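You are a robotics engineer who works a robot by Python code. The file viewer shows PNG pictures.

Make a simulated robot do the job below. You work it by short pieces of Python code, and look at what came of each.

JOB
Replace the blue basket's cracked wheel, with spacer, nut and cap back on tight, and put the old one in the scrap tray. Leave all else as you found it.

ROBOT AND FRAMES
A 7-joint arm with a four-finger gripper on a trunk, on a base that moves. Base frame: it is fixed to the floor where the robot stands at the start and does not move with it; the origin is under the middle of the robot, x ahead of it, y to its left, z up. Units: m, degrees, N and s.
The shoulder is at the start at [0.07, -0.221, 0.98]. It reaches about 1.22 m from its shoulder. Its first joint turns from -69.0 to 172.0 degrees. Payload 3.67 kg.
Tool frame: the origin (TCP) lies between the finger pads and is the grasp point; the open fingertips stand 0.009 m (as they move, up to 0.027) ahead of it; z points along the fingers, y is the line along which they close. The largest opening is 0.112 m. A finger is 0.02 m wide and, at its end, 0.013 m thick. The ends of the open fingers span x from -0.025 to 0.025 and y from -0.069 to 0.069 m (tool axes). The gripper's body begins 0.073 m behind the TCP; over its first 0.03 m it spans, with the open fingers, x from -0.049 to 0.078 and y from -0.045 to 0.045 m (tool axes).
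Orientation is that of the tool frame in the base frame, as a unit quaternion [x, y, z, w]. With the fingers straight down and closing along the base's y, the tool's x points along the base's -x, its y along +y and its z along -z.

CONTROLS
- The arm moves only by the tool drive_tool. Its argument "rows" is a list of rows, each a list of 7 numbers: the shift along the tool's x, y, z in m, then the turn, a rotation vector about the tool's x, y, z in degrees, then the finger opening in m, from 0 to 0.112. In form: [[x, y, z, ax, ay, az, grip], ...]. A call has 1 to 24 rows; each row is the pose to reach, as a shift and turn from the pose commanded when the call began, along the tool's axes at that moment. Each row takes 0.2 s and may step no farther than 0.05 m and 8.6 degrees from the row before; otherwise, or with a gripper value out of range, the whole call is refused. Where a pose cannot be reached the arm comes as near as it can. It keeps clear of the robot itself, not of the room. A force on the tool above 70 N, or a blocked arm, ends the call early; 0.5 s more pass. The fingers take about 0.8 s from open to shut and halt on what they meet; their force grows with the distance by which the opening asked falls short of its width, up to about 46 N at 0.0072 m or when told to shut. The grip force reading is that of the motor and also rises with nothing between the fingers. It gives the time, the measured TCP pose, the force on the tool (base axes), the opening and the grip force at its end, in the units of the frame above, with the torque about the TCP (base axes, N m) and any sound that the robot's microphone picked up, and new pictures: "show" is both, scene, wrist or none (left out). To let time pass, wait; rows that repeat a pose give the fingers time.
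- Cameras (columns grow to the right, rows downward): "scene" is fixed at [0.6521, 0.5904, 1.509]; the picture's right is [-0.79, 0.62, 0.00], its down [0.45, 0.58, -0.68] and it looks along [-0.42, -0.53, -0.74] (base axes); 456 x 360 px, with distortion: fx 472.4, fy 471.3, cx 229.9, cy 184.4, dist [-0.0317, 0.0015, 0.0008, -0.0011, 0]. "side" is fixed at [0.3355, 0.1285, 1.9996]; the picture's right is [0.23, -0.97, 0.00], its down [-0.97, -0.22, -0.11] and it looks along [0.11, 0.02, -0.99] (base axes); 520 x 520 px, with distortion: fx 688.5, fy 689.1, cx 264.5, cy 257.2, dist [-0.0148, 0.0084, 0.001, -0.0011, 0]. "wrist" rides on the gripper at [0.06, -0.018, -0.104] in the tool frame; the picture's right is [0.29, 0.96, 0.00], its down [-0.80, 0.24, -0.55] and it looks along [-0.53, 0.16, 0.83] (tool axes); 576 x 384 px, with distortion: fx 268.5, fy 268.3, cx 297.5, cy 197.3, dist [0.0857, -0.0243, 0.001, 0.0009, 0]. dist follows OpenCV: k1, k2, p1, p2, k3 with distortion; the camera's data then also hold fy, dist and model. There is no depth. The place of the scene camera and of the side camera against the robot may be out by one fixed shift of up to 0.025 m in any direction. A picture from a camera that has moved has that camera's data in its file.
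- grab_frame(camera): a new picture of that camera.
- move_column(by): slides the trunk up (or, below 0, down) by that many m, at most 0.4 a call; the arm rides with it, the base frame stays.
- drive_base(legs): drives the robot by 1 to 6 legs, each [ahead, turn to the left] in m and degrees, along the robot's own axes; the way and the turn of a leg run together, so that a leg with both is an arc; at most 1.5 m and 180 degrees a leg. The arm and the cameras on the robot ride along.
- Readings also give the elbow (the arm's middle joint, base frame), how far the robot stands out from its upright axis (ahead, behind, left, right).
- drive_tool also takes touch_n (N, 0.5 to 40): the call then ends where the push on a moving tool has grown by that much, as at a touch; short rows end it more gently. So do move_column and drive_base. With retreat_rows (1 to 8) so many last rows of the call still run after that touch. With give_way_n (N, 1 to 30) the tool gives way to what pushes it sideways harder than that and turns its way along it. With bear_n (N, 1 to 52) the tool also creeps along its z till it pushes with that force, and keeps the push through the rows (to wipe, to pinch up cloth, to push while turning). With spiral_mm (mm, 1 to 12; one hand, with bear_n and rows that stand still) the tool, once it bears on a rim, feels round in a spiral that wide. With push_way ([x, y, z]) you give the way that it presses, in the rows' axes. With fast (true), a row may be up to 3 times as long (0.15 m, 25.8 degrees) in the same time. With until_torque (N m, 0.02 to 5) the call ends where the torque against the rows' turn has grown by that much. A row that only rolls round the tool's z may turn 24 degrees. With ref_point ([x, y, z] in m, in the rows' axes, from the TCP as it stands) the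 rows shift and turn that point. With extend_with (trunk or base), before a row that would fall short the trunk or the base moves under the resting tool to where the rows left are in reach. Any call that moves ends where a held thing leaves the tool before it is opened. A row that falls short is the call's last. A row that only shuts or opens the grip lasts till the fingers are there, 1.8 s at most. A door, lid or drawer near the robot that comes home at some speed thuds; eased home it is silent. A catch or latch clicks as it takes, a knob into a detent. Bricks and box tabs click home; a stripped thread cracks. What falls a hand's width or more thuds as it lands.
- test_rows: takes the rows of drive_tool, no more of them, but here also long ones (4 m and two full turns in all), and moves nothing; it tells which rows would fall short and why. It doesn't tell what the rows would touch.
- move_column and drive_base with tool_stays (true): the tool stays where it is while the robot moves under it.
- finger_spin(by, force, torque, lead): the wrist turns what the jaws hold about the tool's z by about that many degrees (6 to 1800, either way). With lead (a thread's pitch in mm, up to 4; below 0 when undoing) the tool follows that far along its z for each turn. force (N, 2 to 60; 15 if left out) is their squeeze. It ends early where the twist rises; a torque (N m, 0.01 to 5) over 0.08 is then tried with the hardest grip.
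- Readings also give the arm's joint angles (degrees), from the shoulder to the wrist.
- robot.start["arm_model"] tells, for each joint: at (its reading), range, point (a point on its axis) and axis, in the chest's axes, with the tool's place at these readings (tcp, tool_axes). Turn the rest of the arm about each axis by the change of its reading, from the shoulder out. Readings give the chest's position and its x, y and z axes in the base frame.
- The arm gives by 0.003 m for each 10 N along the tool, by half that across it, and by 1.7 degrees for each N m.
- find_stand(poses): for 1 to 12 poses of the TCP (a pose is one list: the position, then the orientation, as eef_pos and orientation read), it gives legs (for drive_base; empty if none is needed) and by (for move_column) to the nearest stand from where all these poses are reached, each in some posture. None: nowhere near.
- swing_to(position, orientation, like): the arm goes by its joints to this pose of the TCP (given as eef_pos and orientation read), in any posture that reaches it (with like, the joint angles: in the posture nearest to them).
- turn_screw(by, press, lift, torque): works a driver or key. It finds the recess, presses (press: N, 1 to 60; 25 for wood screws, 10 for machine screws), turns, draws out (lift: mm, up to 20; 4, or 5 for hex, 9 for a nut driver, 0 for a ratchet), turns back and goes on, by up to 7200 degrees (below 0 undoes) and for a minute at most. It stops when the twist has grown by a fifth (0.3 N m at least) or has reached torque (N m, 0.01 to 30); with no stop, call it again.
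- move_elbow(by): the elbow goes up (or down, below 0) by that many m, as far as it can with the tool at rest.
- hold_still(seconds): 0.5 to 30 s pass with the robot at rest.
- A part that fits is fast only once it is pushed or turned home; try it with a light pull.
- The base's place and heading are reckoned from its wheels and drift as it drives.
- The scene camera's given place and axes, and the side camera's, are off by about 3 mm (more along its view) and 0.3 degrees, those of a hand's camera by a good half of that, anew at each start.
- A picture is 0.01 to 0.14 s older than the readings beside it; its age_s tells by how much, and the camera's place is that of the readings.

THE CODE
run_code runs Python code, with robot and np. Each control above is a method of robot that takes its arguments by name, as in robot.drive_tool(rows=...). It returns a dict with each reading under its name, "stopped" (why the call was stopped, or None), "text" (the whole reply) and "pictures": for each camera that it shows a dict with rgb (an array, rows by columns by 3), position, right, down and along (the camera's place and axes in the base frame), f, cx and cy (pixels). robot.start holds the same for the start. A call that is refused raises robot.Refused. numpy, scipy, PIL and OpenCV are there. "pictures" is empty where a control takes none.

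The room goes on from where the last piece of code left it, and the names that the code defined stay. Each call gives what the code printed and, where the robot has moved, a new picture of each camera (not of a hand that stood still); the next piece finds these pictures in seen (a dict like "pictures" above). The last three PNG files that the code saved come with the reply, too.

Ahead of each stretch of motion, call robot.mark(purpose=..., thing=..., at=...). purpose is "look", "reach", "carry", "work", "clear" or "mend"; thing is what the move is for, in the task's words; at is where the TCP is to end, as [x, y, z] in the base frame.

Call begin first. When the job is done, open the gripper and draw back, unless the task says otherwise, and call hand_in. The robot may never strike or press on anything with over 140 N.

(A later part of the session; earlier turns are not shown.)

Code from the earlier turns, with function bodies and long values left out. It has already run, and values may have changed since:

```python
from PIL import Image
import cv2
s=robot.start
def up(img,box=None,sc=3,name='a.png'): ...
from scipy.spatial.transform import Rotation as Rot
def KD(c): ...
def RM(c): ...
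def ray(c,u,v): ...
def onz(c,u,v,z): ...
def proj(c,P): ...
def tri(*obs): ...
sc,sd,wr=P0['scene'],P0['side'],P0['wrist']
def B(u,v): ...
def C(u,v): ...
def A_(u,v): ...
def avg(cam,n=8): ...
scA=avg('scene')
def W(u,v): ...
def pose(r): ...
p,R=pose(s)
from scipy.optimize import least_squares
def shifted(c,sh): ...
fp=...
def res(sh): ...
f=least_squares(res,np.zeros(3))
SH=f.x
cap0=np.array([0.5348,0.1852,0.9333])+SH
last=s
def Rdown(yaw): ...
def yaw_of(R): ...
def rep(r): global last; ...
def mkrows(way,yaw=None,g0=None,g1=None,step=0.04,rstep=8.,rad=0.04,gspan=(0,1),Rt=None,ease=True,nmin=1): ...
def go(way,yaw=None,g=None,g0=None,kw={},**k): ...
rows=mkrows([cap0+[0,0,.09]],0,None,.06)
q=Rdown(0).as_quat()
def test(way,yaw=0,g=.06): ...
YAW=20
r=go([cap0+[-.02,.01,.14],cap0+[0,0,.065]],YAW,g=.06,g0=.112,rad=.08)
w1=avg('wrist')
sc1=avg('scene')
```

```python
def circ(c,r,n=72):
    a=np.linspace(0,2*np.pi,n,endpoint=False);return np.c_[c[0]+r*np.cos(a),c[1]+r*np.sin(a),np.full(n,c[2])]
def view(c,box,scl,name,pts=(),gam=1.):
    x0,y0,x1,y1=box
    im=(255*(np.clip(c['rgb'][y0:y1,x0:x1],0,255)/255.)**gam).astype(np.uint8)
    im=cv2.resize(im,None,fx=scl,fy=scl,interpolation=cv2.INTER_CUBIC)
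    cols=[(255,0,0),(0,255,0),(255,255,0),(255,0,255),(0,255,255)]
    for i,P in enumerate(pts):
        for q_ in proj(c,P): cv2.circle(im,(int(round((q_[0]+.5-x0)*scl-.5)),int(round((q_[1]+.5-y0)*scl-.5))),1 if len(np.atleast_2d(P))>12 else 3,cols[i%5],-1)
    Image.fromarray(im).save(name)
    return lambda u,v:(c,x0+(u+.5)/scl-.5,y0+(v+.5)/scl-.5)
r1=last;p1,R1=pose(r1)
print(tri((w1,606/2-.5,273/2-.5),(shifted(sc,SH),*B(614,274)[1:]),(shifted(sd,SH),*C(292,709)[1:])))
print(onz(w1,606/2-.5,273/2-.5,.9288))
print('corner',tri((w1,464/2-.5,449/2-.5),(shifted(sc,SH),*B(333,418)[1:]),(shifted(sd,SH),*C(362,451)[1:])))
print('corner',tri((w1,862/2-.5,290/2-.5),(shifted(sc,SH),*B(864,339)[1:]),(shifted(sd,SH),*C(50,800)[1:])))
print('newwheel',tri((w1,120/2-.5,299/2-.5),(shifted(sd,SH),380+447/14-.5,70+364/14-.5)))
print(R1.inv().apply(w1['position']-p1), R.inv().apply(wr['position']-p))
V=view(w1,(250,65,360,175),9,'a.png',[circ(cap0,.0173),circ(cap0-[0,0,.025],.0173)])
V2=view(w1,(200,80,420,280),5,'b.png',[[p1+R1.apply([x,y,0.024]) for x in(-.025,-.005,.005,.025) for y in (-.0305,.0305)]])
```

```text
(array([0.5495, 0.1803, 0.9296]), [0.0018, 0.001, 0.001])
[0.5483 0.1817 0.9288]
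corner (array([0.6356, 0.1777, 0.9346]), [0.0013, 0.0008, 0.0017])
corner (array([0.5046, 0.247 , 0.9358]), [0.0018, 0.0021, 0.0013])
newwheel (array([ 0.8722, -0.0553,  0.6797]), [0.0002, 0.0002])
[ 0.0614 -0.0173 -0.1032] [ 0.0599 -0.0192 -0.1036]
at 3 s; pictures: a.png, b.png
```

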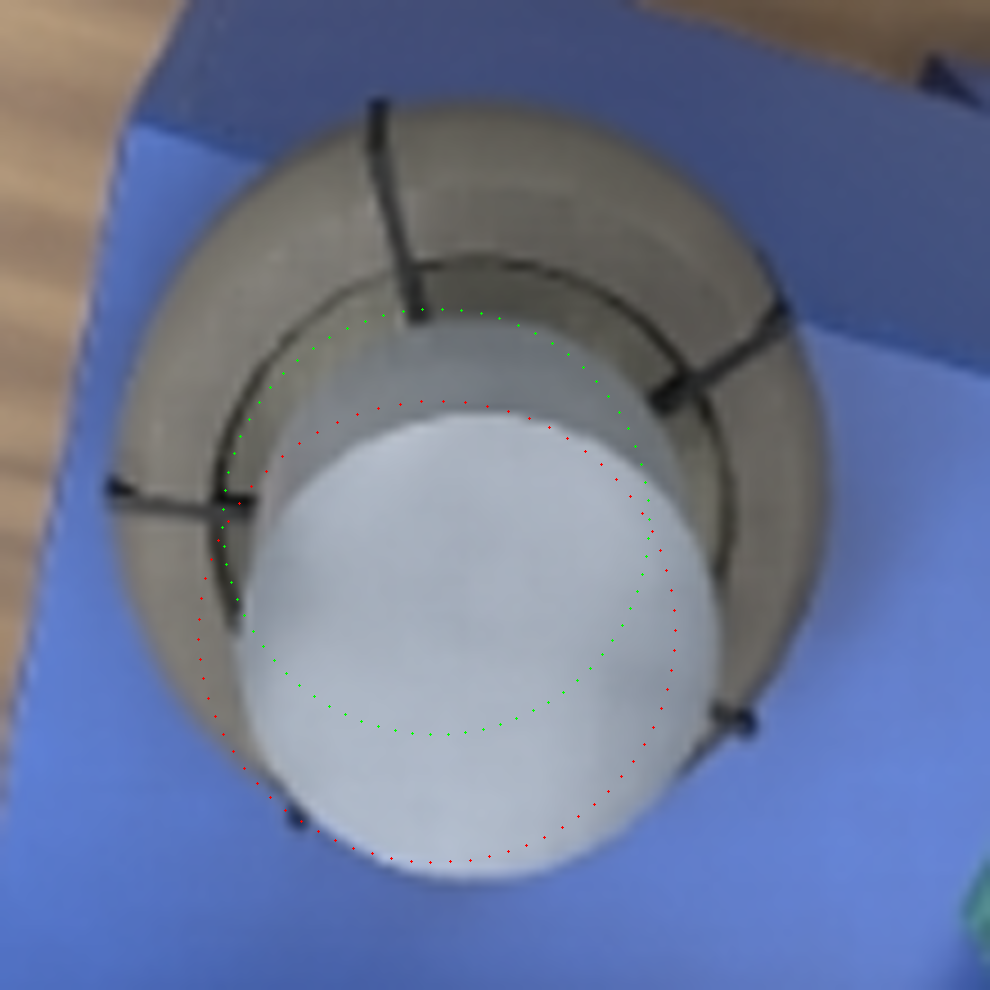

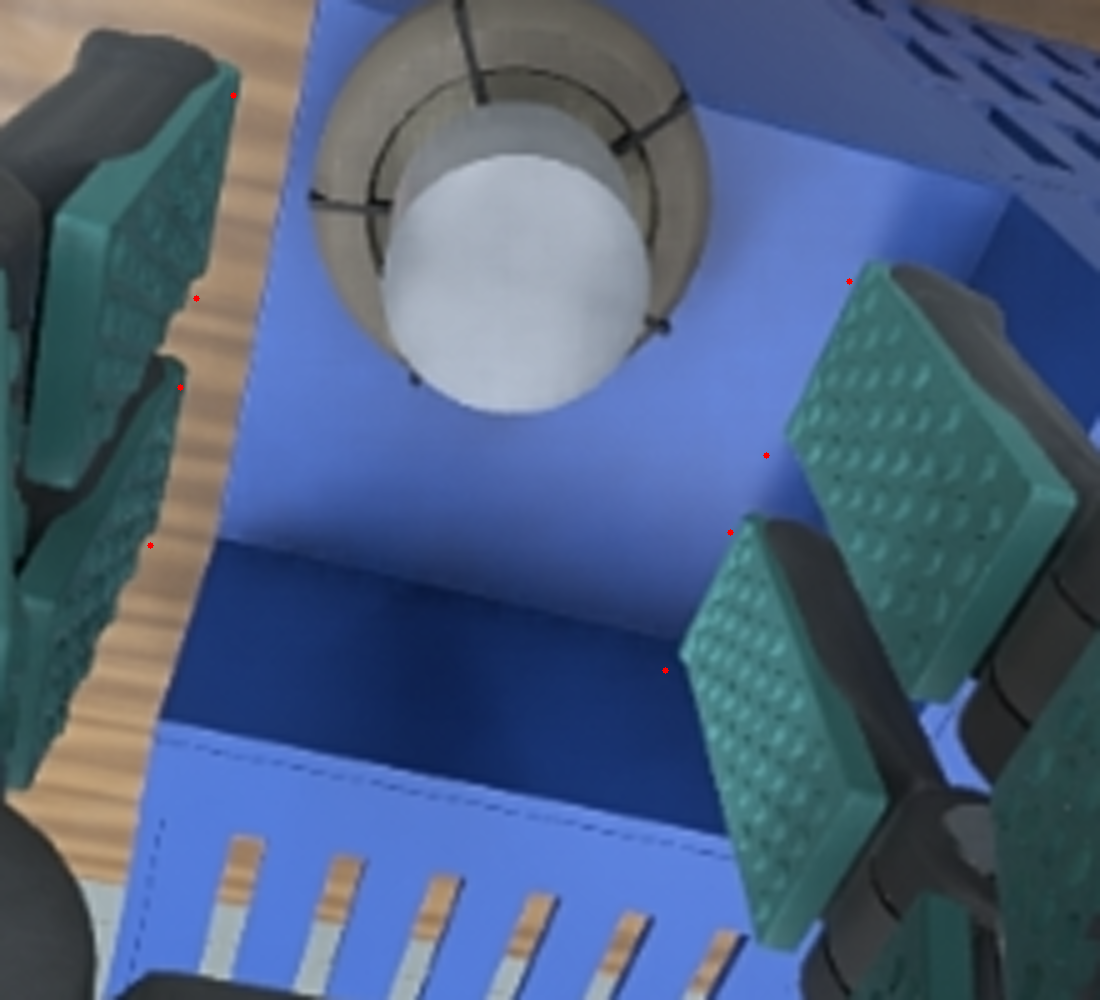

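```python
AM=s['arm_model']
def fk(r):
    T=np.eye(4)
    for a0,a,pt,ax in zip(AM['at'],r['joint angles'],AM['point'],AM['axis']):
        ax=np.array(ax)/np.linalg.norm(ax);Rm=Rot.from_rotvec(ax*np.radians(a-a0)).as_matrix()
        M=np.eye(4);M[:3,:3]=Rm;M[:3,3]=np.array(pt)-Rm@np.array(pt);T=T@M
    Ca=np.array(r['chest axes']).T
    P=np.array(r['chest position'])+Ca@(T[:3,:3]@np.array(AM['tcp'])+T[:3,3])
    return P,Rot.from_matrix(Ca@T[:3,:3]@np.array(AM['tool_axes']).T)
for rr,c in [(s,wr),(r1,w1)]:
    Rc=Rot.from_matrix(RM(c).T)
    for nm,(P,Rr) in [('read',pose(rr)),('fk',fk(rr))]:
        print(nm,P,Rr.apply([0,0,1]),'%.2f'%yaw_of(Rr),'cam in tool',Rr.inv().apply(c['position']-P),(Rr.inv()*Rc).as_rotvec(degrees=True))
print((Rot.from_matrix(RM(w1).T)*Rot.from_matrix(RM(wr).T).inv()).as_rotvec(degrees=True))
for i in range(3):
    g=robot.grab_frame(camera='wrist');print(g['pictures']['wrist']['position'],g['pictures']['wrist']['along'])
print(g['text'])
print(seen['wrist']['position'],w1['position'])
```

```text
read [0.2371 0.3715 1.0931] [ 0.     0.002 -1.   ] -0.00 cam in tool [ 0.0599 -0.0192 -0.1036] [-28.8424 -21.58    71.0712]
fk [0.2358 0.3712 1.0927] [-0.0001  0.0017 -1.    ] -0.01 cam in tool [ 0.0586 -0.019  -0.1041] [-28.8608 -21.5717  71.0631]
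read [0.5507 0.1778 0.9947] [-0.0036 -0.0027 -1.    ] 19.81 cam in tool [ 0.0614 -0.0173 -0.1032] [-28.9662 -21.4451  71.1158]
fk [0.5508 0.1788 0.994 ] [-0.0038 -0.0022 -1.    ] 19.74 cam in tool [ 0.0618 -0.0182 -0.1039] [-28.9525 -21.4421  71.0402]
[-0.0657  0.2756 19.8145]
[0.4992 0.141  1.0982] [ 0.4422  0.3286 -0.8346]
[0.4992 0.141  1.0982] [ 0.4422  0.3286 -0.8346]
[0.4992 0.141  1.0982] [ 0.4422  0.3286 -0.8346]
taken
[0.4992 0.141  1.0982] [0.4992 0.141  1.0982]
at 3 s; pictures: none, as the robot has not moved
```

```python
Rct0=Rot.from_rotvec([-28.9,-21.51,71.07],degrees=True)
Kw,Dw=KD(w1)
def projT(P,cp,Rc):
    X=Rc.inv().apply(np.atleast_2d(P)-cp);return cv2.projectPoints(X,np.zeros(3),np.zeros(3),Kw,Dw)[0][:,0]
obs=[]
for x,sy,base,uv in [(.025,-1,0,(241,72)),(.005,-1,0,(207,272)),(.025,-1,1,(105,222)),(.005,-1,1,(72,488)),(-.005,-1,0,(186,366)),(-.025,-1,0,(157,525)),
   (.025,1,0,(866,264)),(.005,1,0,(785,434)),(.025,1,1,(1033,487)),(.005,1,1,(916,699)),(-.005,1,0,(747,516)),(-.025,1,0,(680,652)),(-.005,1,1,(848,794)),(-.025,1,1,(757,945))]:
    obs.append((1,x,sy,base,V2(*uv)[1:]))
for x,sy,uv in [(.025,-1,(352,165)),(.005,-1,(350,260)),(-.005,-1,(347,305)),(-.025,-1,(345,378)),(.025,1,(866,320)),(.005,1,(822,386)),(-.005,1,(801,421)),(-.025,1,(766,473))]:
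    obs.append((0,x,sy,0,((uv[0]+.5)/2-.5,(uv[1]+.5)/2-.5)))
def res(v):
    cp=v[:3];Rc=Rot.from_rotvec(v[3:6],degrees=True)*Rct0;r=[]
    for k,x,sy,b,uv in obs:
        xx=np.sign(x)*(v[11] if abs(x)>.01 else v[12])
        P=[xx,sy*v[6+k],v[8+k]-b*v[10]]
        r+=list((projT(P,cp,Rc)[0]-uv)/.5)
    r+=list(v[3:6]/.17)+list((cp-[.060,-.018,-.104])/.002)+[(v[8]-.009)/.001,(v[11]-.025)/.0005,(v[6]-v[7]-.0254)/.0005]
    return r
f=least_squares(res,[.06,-.018,-.104,0,0,0,.056,.0305,.009,.024,.035,.025,.005],x_scale=[.001]*3+[.1]*3+[.001]*7)
print(f.x,np.round(f.fun,1))
CP=f.x[:3];RCT=Rot.from_rotvec(f.x[3:6],degrees=True)*Rct0
def wcam(c,r):
    P,Rr=pose(r);c=dict(c);M=(Rr*RCT).as_matrix()
    c['position0']=c.get('position0',c['position']);c['position']=P+Rr.apply(CP);c['right'],c['down'],c['along']=M.T;c['r']=r;return c
w1c=wcam(w1,r1)
print(tri((w1c,*V(479,647)[1:]),(shifted(sc,SH),*B(614,274)[1:]),(shifted(sd,SH),*C(292,709)[1:])),onz(w1c,*V(479,647)[1:],.93))
```

```text
[ 0.0587 -0.0175 -0.106   0.2065  0.7603  0.203   0.0573  0.0324  0.0095
  0.0263  0.0471  0.0251  0.0055] [-3.5 -1.6 -3.7 -2.2  4.5  4.1  2.8  1.4 -2.3 -1.  -2.  -2.4  2.3 -1.2
  2.6 -1.  -1.5 -0.7 -4.6 -1.3  2.  -0.2  3.6 -0.3 -0.8  0.9 -0.7  3.5
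  0.8  0.6 -0.5 -0.2  0.6 -0.  -0.9 -1.9  0.3 -2.6 -0.   1.  -0.5  0.
  0.5  2.7  1.2  4.5  1.2 -0.6  0.2 -1.   0.5  0.3 -1. ]
(array([0.55  , 0.1803, 0.93  ]), [0.001, 0.0005, 0.0008]) [0.5496 0.1812 0.93  ]
at 3 s; pictures: none, as the robot has not moved
```

```python
def res(v):
    cp=v[:3];Rc=Rot.from_rotvec(v[3:6],degrees=True)*Rct0;r=[]
    for k,x,sy,b,uv in obs:
        xx=np.sign(x)*(v[11] if abs(x)>.01 else v[12])
        P=[xx,sy*(v[6+k]+b*v[13]),v[8+k]-b*(v[10] if sy>0 else v[14])]
        r+=list((projT(P,cp,Rc)[0]-uv)/.5)
    r+=list(v[3:6]/.17)+list((cp-[.060,-.018,-.104])/.002)+[(v[8]-.009)/.001,(v[11]-.025)/.0005,(v[6]-v[7]-.0254)/.0005]
    return r
f=least_squares(res,[.06,-.018,-.104,0,0,0,.056,.0305,.009,.024,.035,.025,.005,0,.035],x_scale=[.001]*3+[.1]*3+[.001]*9)
print(f.x,np.round(f.fun,1))
CP=f.x[:3];RCT=Rot.from_rotvec(f.x[3:6],degrees=True)*Rct0
w1c=wcam(w1,r1)
print(tri((w1c,*V(479,647)[1:]),(shifted(sc,SH),*B(614,274)[1:]),(shifted(sd,SH),*C(292,709)[1:])),onz(w1c,*V(479,647)[1:],.93))
for z in (.927,.93,.933):
    a,b,c_,d_=[onz(w1c,*V(*uv)[1:],z) for uv in [(237,650),(722,650),(480,411),(470,882)]];print(z,np.linalg.norm(a-b),np.linalg.norm(c_-d_),(a+b)/2,(c_+d_)/2)
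for z in (.895,.90,.905):
    a,b,c_=[onz(w1c,*V(*uv)[1:],z) for uv in [(215,520),(729,520),(475,260)]];print('ring',z,np.linalg.norm(a-b),(a+b)/2,c_)
cap1=onz(w1c,*V(479,647)[1:],.93)
V=view(w1c,(250,65,360,175),9,'a.png',[circ(cap1,.0175),circ(cap1-[0,0,.025],.0175),circ(cap1-[0,0,.028],.021),circ(cap1-[0,0,.034],.03)])
_=view(shifted(scA,SH),(95,235,160,300),14,'b.png',[circ(cap1,.0175),circ(cap1-[0,0,.025],.0175),circ(cap1-[0,0,.028],.021),circ(cap1-[0,0,.034],.03)])
```

```text
[ 0.0595 -0.0178 -0.1042  0.0273 -0.0173  0.0935  0.0566  0.0311  0.009
  0.0245  0.0442  0.0249  0.0054  0.0019  0.0438] [-0.1 -0.2 -0.9  0.   0.8  2.1 -0.3 -1.4  0.5  0.9  0.5 -0.4  0.4 -1.
 -0.  -0.3  1.2  0.5 -2.5 -1.4 -0.6  0.3  0.6  0.3  1.4 -0.5  1.2  0.9
  0.2  0.4 -0.8  0.2  0.5 -0.1 -0.8 -2.   0.6 -1.9 -0.6  1.4 -1.1 -0.1
 -0.6  2.1  0.2 -0.1  0.5 -0.2  0.1 -0.1  0.  -0.2  0.2]
(array([0.5502, 0.1805, 0.9307]), [0.0011, 0.0004, 0.0012]) [0.5505 0.1818 0.93  ]
0.927 0.035885283175265285 0.0361946403244284 [0.5516 0.1827 0.927 ] [0.5524 0.1829 0.927 ]
0.93 0.03526000519097212 0.03556397199073457 [0.5507 0.182  0.93  ] [0.5515 0.1822 0.93  ]
0.933 0.03463472720667895 0.03493330365704083 [0.5498 0.1813 0.933 ] [0.5506 0.1814 0.933 ]
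ring 0.895 0.04367320717409988 [0.5522 0.183  0.895 ] [0.5355 0.1707 0.895 ]
ring 0.9 0.04260369127350877 [0.551 0.182 0.9  ] [0.5346 0.17   0.9   ]
ring 0.905 0.04153417537291771 [0.5497 0.181  0.905 ] [0.5338 0.1692 0.905 ]
at 3 s; pictures: a.png, b.png
```

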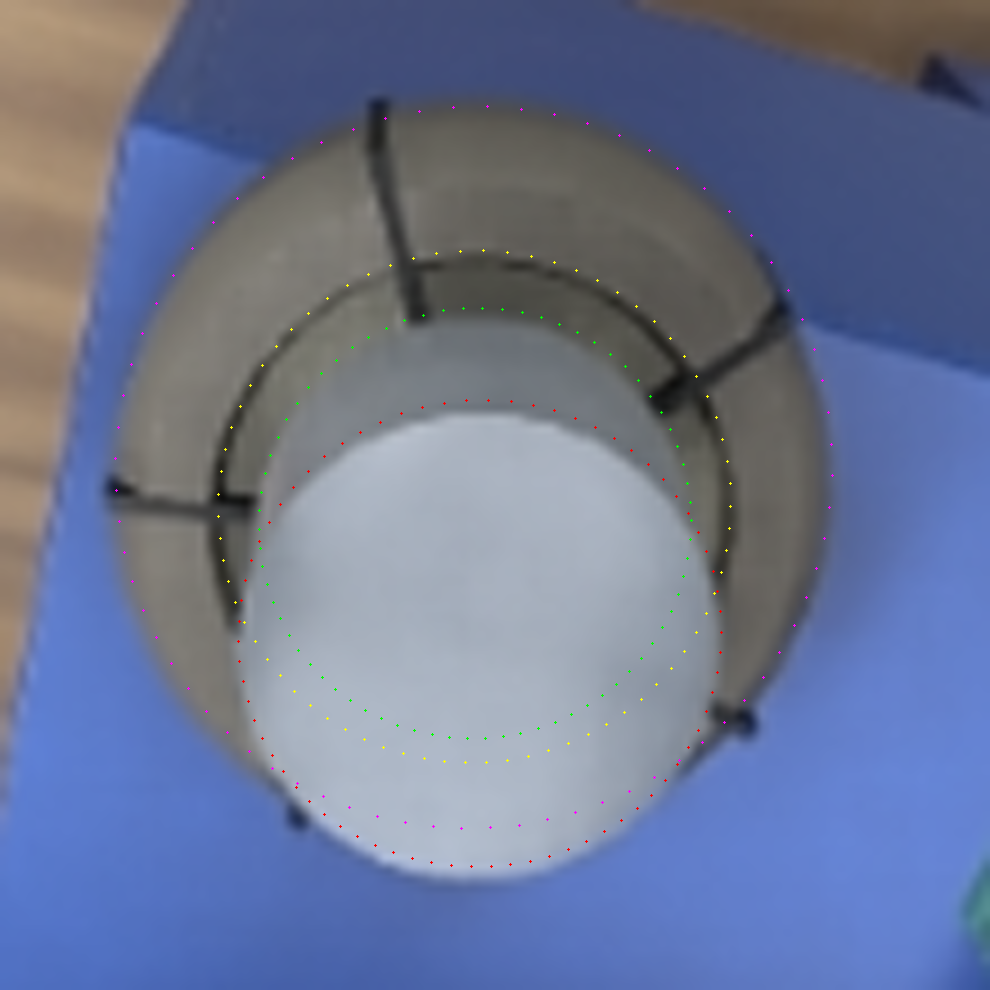

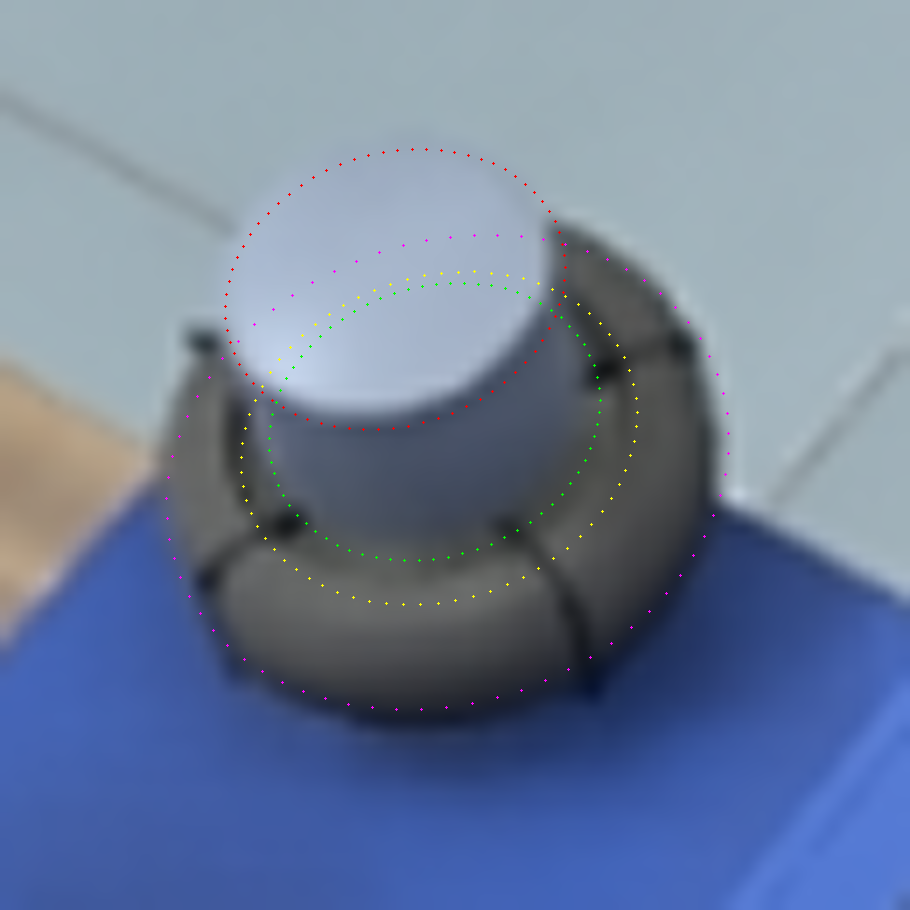

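```python
from scipy.ndimage import map_coordinates,gaussian_filter
def fitc(c,ctr,r,arc=(0,360),w=.0015,fix='z',sign=0,it=3,ch=None):
    img=c['rgb'].astype(float);ctr=np.array(ctr,float)
    for _ in range(it):
        E=[]
        for a in np.radians(np.arange(arc[0],arc[1],4)):
            rs=r+np.linspace(-w,w,41);P=np.c_[ctr[0]+rs*np.cos(a),ctr[1]+rs*np.sin(a),np.full(41,ctr[2])];uv=proj(c,P)
            I=np.array([map_coordinates(img[...,k],[uv[:,1],uv[:,0]],order=3,prefilter=False,mode='nearest') for k in range(3)])
            G=np.gradient(I,axis=1)
            g=np.linalg.norm(G,axis=0) if sign==0 else sign*(G.mean(0) if ch is None else np.array(ch)@G)
            i=int(np.argmax(g))
            if 1<i<39: E.append((*uv[i],g[i]))
        E=np.array(E);rays=[ray(c,u,v) for u,v,_ in E];o=rays[0][0];D=np.array([d for _,d in rays])
        def res(v):
            z,rr=(ctr[2],v[2]) if fix=='z' else ((v[2],r) if fix=='r' else (ctr[2],r))
            X=o+D*((z-o[2])/D[:,2])[:,None];return (np.hypot(X[:,0]-v[0],X[:,1]-v[1])-rr)*1000
        f=least_squares(res,[ctr[0],ctr[1],r if fix=='z' else ctr[2]],loss='soft_l1',f_scale=.1,x_scale=.001)
        ctr[:2]=f.x[:2]
        if fix=='z': r=f.x[2]
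        elif fix=='r': ctr[2]=f.x[2]
        w=max(w*.7,.0006)
    return ctr,round(float(r),5),round(float(np.median(abs(f.fun))),3),len(E)
print(fitc(w1c,[.551,.182,.931],.0175))
def wpic(n=6): return wcam(avg('wrist',n),last)
def intool(X,r=None):
    P,Rr=pose(r or last);return Rr.inv().apply(np.array(X)-P)
robot.mark(purpose='reach',thing='cap',at=[.551,.182,.941])
r=go([[.551,.182,.941]],YAW,g=.05,g0=.06,step=.02)
w2=wpic()
print(fitc(w2,[.551,.182,.931],.0175,w=.003), intool(w2['position0']))
V=view(w2,(200,110,420,290),5,'a.png',[circ([.551,.182,.931],.0175)])
```

```text
(array([0.551, 0.182, 0.931]), 0.01741, 0.071, 88)
t 4.4 pos [0.5506 0.184  0.9394] yaw 20.3 z [ 0.  0. -1.] F [0.3, -0.6, -0.1] T [0.0, 0.03, -0.01] open 0.0518 gf 0.1 stop None
    {"joints allow a turn about the tool's z of": [310.0, -70.0]}
(array([0.5509, 0.184 , 0.931 ]), 0.01752, 0.058, 89) [ 0.0617 -0.0186 -0.1032]
at 4 s; pictures: scene, wrist, side, a.png
```

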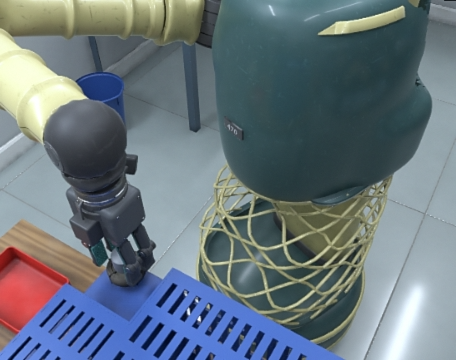

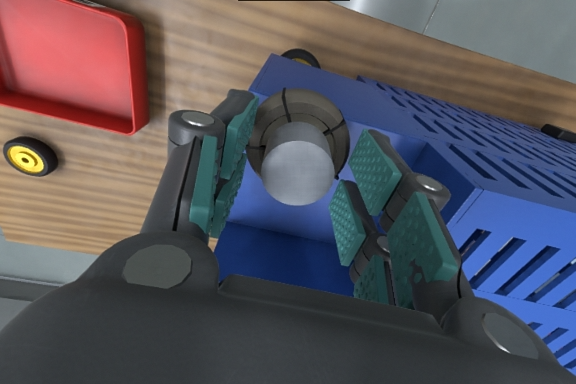

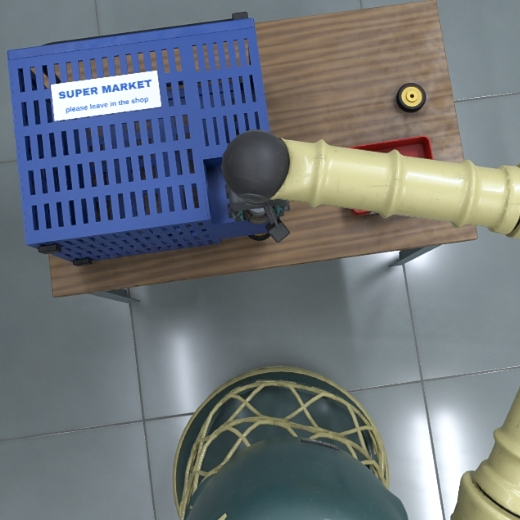

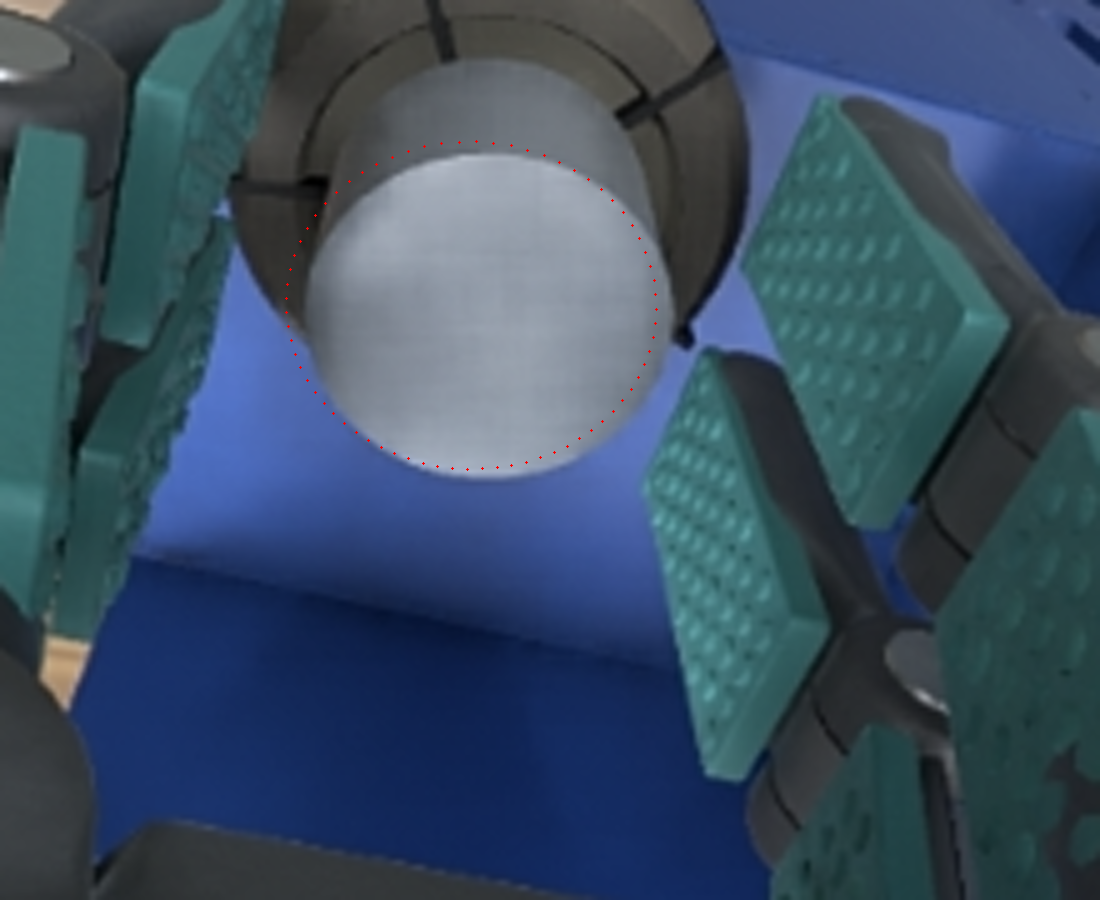

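```python
def raw(c,src): return src
w2raw=avg('wrist',4)
print('raw',fitc(w1,[.549,.182,.931],.0175,w=.003),fitc(w2raw,[.549,.182,.931],.0175,w=.003))
def mv(rows,**k): return rep(robot.drive_tool(rows=[[float(v) for v in r_] for r_ in rows],**k))
r2=last
r=mv([[0,0,0,0,0,0,.022]])
rcapgrip=r
w3=wpic()
print(fitc(w3,[.551,.183,.931],.0175,w=.002))
robot.mark(purpose='work',thing='cap',at=[.551,.183,.952])
r=mv([[0,0,-d,0,0,0,.022] for d in np.arange(1,13)*.001],touch_n=18)
print(r['text'])
w4=wpic();sc4=avg('scene',4)
view(w3,(200,80,420,290),4,'a.png');view(w4,(200,80,420,290),4,'b.png');view(sc4,(40,180,220,360),5,'c.png')
```

```text
raw (array([0.5486, 0.182 , 0.931 ]), 0.01731, 0.078, 89) (array([0.5486, 0.1824, 0.931 ]), 0.01736, 0.057, 89)
t 4.9 pos [0.5503 0.1824 0.9394] yaw 20.3 z [-0.0004  0.002  -1.    ] F [-0.2, 0.1, 1.0] T [-0.03, -0.02, 0.0] open 0.032 gf 41.8 stop None
    {'mean force': [0.28, -0.26, 0.22], "joints allow a turn about the tool's z of": [310.0, -70.0]}
(array([0.5496, 0.1825, 0.931 ]), 0.0174, 0.07, 84)
t 7.5 pos [0.5517 0.1835 0.954 ] yaw 20.3 z [-0.0004  0.002  -1.    ] F [-1.4, 1.2, 0.2] T [0.01, 0.0, 0.02] open 0.032 gf 41.8 stop None
    {"joints allow a turn about the tool's z of": [310.0, -70.0], 'heard': 'pop'}
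time_s: 7.5
eef_pos: [0.5517, 0.1835, 0.954]
orientation: [-0.176, 0.984, 0.001, 0.0]
ft_force: [-1.4, 1.2, 0.2]
ft_torque: [0.01, 0.0, 0.02]
opening: 0.032
grasp_force: 41.8
joint angles: [106.9, 12.2, 95.2, 106.5, 108.4, 93.5, -104.8]
elbow: [0.5613, -0.2951, 1.134]
joints allow a turn about the tool's z of: [310.0, -70.0]
trunk travel left (down, up): [-0.428, 0.412]
robot x, y, heading: [-0.0012, -0.0034, -0.2]
stands out: [0.65, 0.28, 0.3, 0.364]
chest position: [0.0007, 0.0003, 0.98]
chest axes: [[1.0, 0.0, -0.0002], [0.0, 1.0, 0.0002], [0.0002, -0.0002, 1.0]]
heard: pop
at 8 s; pictures: scene, wrist, side, a.png, b.png, c.png
```

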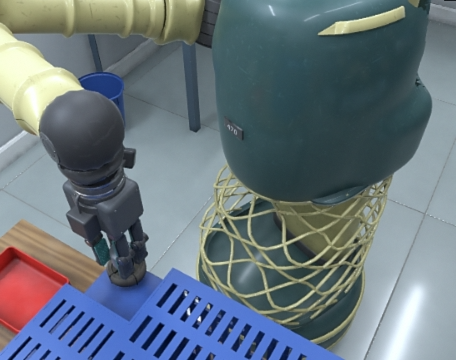

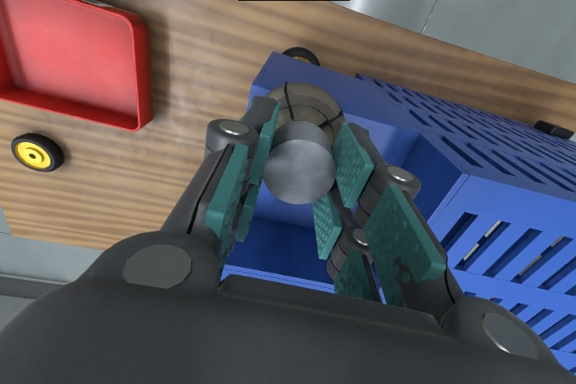

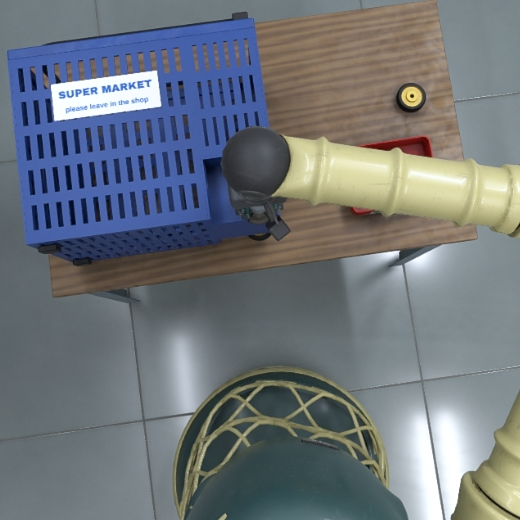

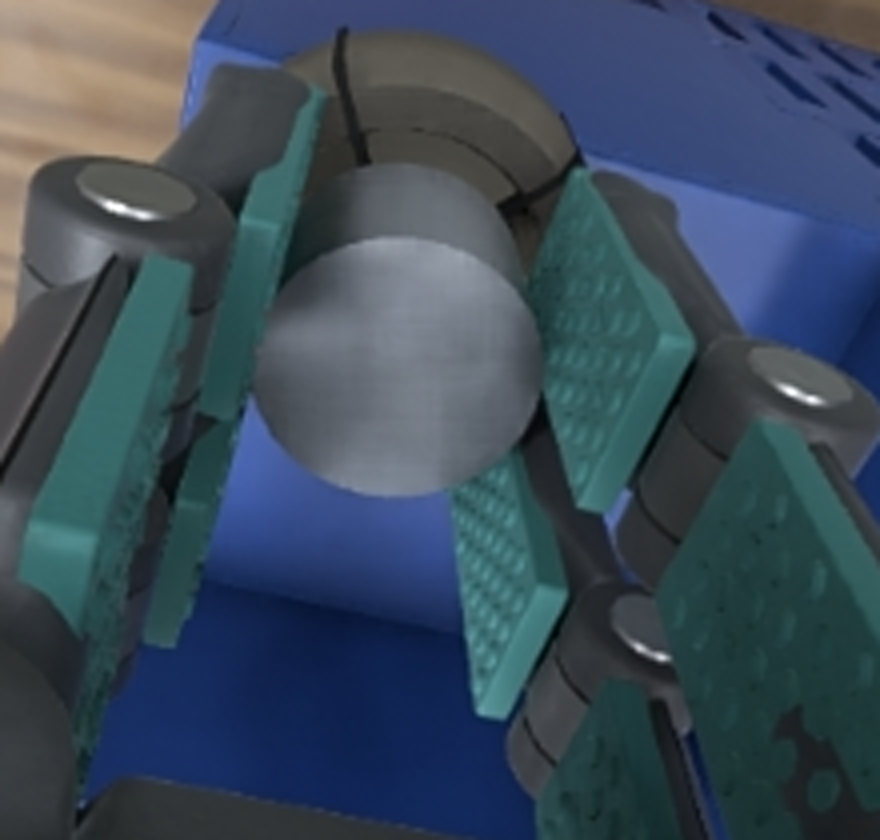

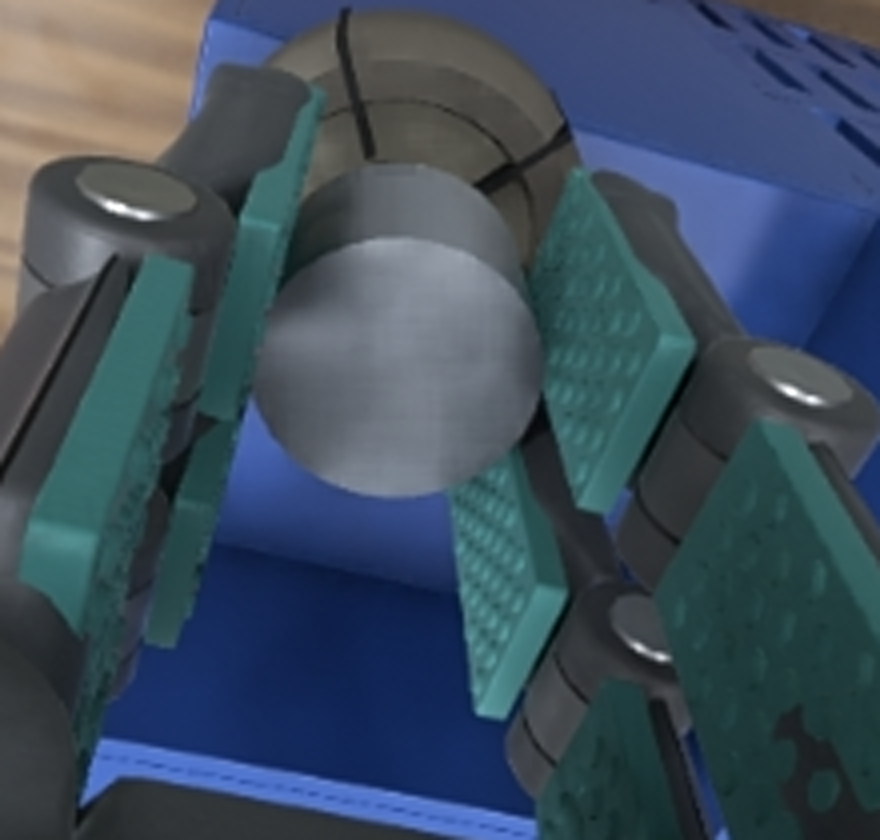

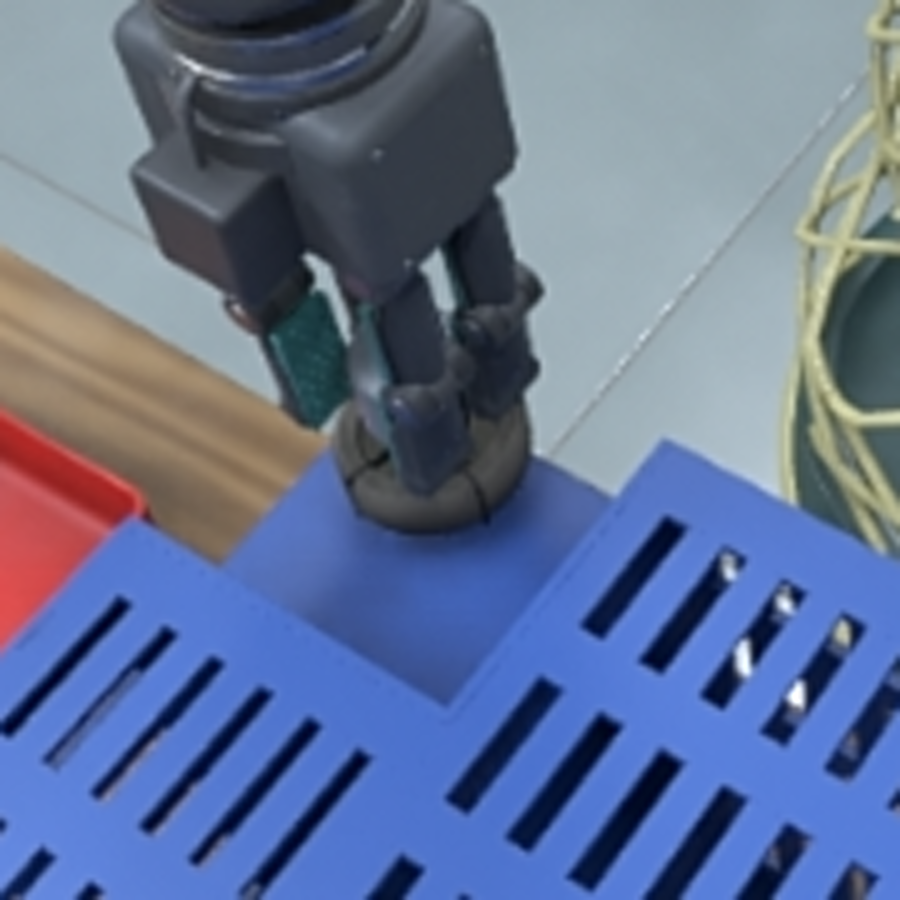

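```python
sd4=avg('side',4)
Va=view(sd4,(450,215,500,265),16,'a.png')
Vb=view(scA,(0,200,50,250),16,'b.png')
# noise-free tool pose from the wrist camera's data
LOG=[]
def campose(c):
    Rt=Rot.from_matrix(RM(c).T)*RCT.inv();return np.array(c['position'])-Rt.apply(CP),Rt
def readpose(r): return np.array(r['eef_pos']),Rot.from_quat(r['orientation'])
for rr,c in [(s,wr),(r1,w1),(r2,w2raw),(last,avg('wrist',1))]:
    (a,Ra),(b,Rb)=campose(c),readpose(rr);LOG.append((b-a,(Rb*Ra.inv()).as_rotvec(degrees=True),yaw_of(Ra)));print(a,Ra.apply([0,0,1]),LOG[-1])
print(w3['position0'],w4['position0'])
U=np.array([.937,.349,0]);N=np.array([.349,-.937,0]);O=np.array([.6244,.175,0])
spot={k:O+u*U+n*N for k,(u,n) in dict(cap=(.175,.145),nut=(.115,.205),spacer=(.10,.12)).items()};print(spot)
```

```text
[0.2367 0.3701 1.0925] [ 0.      0.0011 -1.    ] (array([0.0004, 0.0014, 0.0006]), array([ 0.0502,  0.0016, -0.0686]), np.float64(0.06861917388288334))
[0.5486 0.1779 0.9937] [-0.0049 -0.0009 -1.    ] (array([ 0.0021, -0.0001,  0.001 ]), array([-0.1021, -0.0734, -0.0726]), np.float64(19.882887574060238))
[0.5487 0.1827 0.9384] [-0.0009  0.001  -1.    ] (array([0.0019, 0.0013, 0.001 ]), array([-0.0569, -0.0512, -0.1285]), np.float64(20.410039417104247))
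[0.5499 0.1825 0.9509] [-0.0026  0.0028 -1.    ] (array([0.0018, 0.001 , 0.0031]), array([-0.0501, -0.1296, -0.1417]), np.float64(20.423027990217207))
[0.5006 0.1447 1.0441] [0.5006 0.1448 1.0551]
{'cap': array([0.839 , 0.1002, 0.    ]), 'nut': array([0.8037, 0.023 , 0.    ]), 'spacer': array([0.76  , 0.0975, 0.    ])}
at 8 s; pictures: a.png, b.png
```

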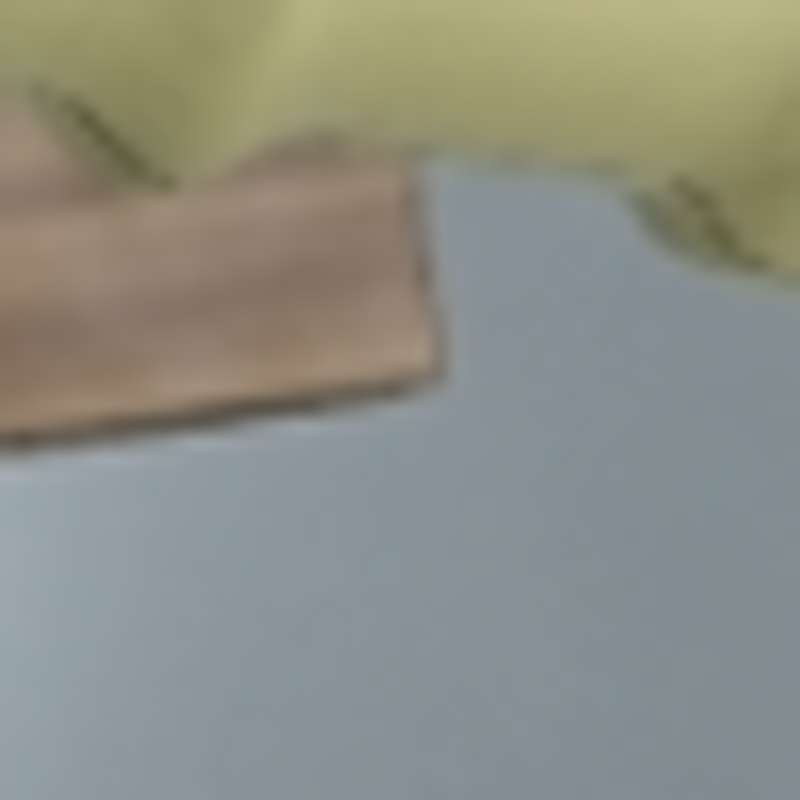

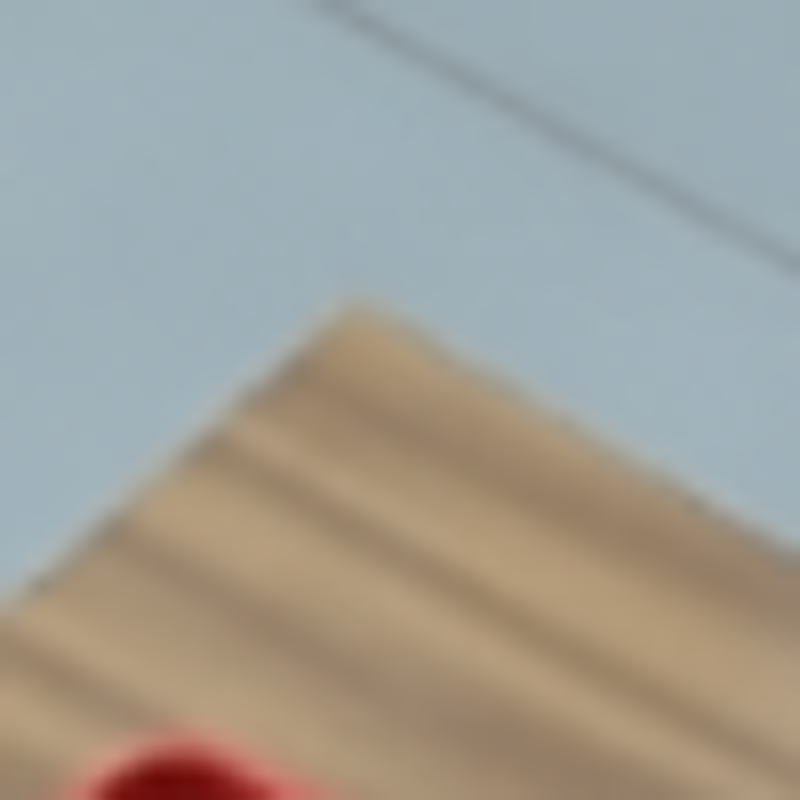

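```python
SH2=SH+np.array([-.001,.002,0.001])
sdS=lambda c:shifted(c,SH2)
print('table',tri((sdS(sd),*Va(445,368)[1:]),(sdS(sc),*Vb(352,290)[1:])))
def pose(r):
    if 'cpose' not in r: r['cpose']=campose(robot.grab_frame(camera='wrist')['pictures']['wrist'])
    return r['cpose']
def rep(r):
    global last
    last=r
    p,R=pose(r);b,Rb=readpose(r);LOG.append((b-p,(Rb*R.inv()).as_rotvec(degrees=True),yaw_of(R)))
    print('t',r['time_s'],'pos',p,'yaw %.1f'%yaw_of(R),'z',R.apply([0,0,1])[:2],'F',r['ft_force'],'T',r['ft_torque'],'open',r['opening'],'gf',r['grasp_force'],'stop',r['stopped'])
    ex={k:v for k,v in r.items() if k not in s and k not in('pictures','cpose') and not k.startswith('joints allow')}
    if ex: print('   ',ex)
    return r
def wpic(n=6):
    c=avg('wrist',n);c['r']=last;return c
print('cap',fitc(w2raw,[.549,.182,.930],.0175,w=.002))
w4=wpic();pc,Rc_=pose(last)
cc=fitc(w4,pc+Rc_.apply([0,0,.0084]),.0175,w=.002);print(cc,intool(cc[0]))
t=spot['cap']
robot.mark(purpose='carry',thing='cap',at=[float(t[0]),float(t[1]),.689])
way=[[pc[0],pc[1],1.02],[.66,.07,1.0],[t[0],t[1],.83],[t[0],t[1],.712]]
rows=mkrows(way,YAW,None,.022,rad=.05,step=.045);print(len(rows),robot.test_rows(rows=rows)['text'])
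r=mv(rows)
w5=wpic();sc5=avg('scene',10);sd5=avg('side',10)
Vsc=view(sdS(sc5),(95,235,160,300),14,'a.png');Vsd=view(sdS(sd5),(230,178,290,238),14,'b.png');view(w5,(0,0,576,384),2,'c.png')
```

```text
table (array([ 0.6273, -0.2406,  0.6592]), [0.0005, 0.0005])
cap (array([0.549 , 0.1827, 0.93  ]), 0.01752, 0.04, 88)
(array([0.5492, 0.1827, 0.9425]), 0.01738, 0.057, 85) [0.0006 0.0004 0.0084]
15 every row is in reach
t 10.9 pos [0.8398 0.098  0.7146] yaw 20.0 z [ 0.003  -0.0016] F [0.8, -0.2, 0.5] T [0.03, 0.01, -0.02] open 0.032 gf 41.8 stop None
at 11 s; pictures: scene, wrist, side, a.png, b.png, c.png
```

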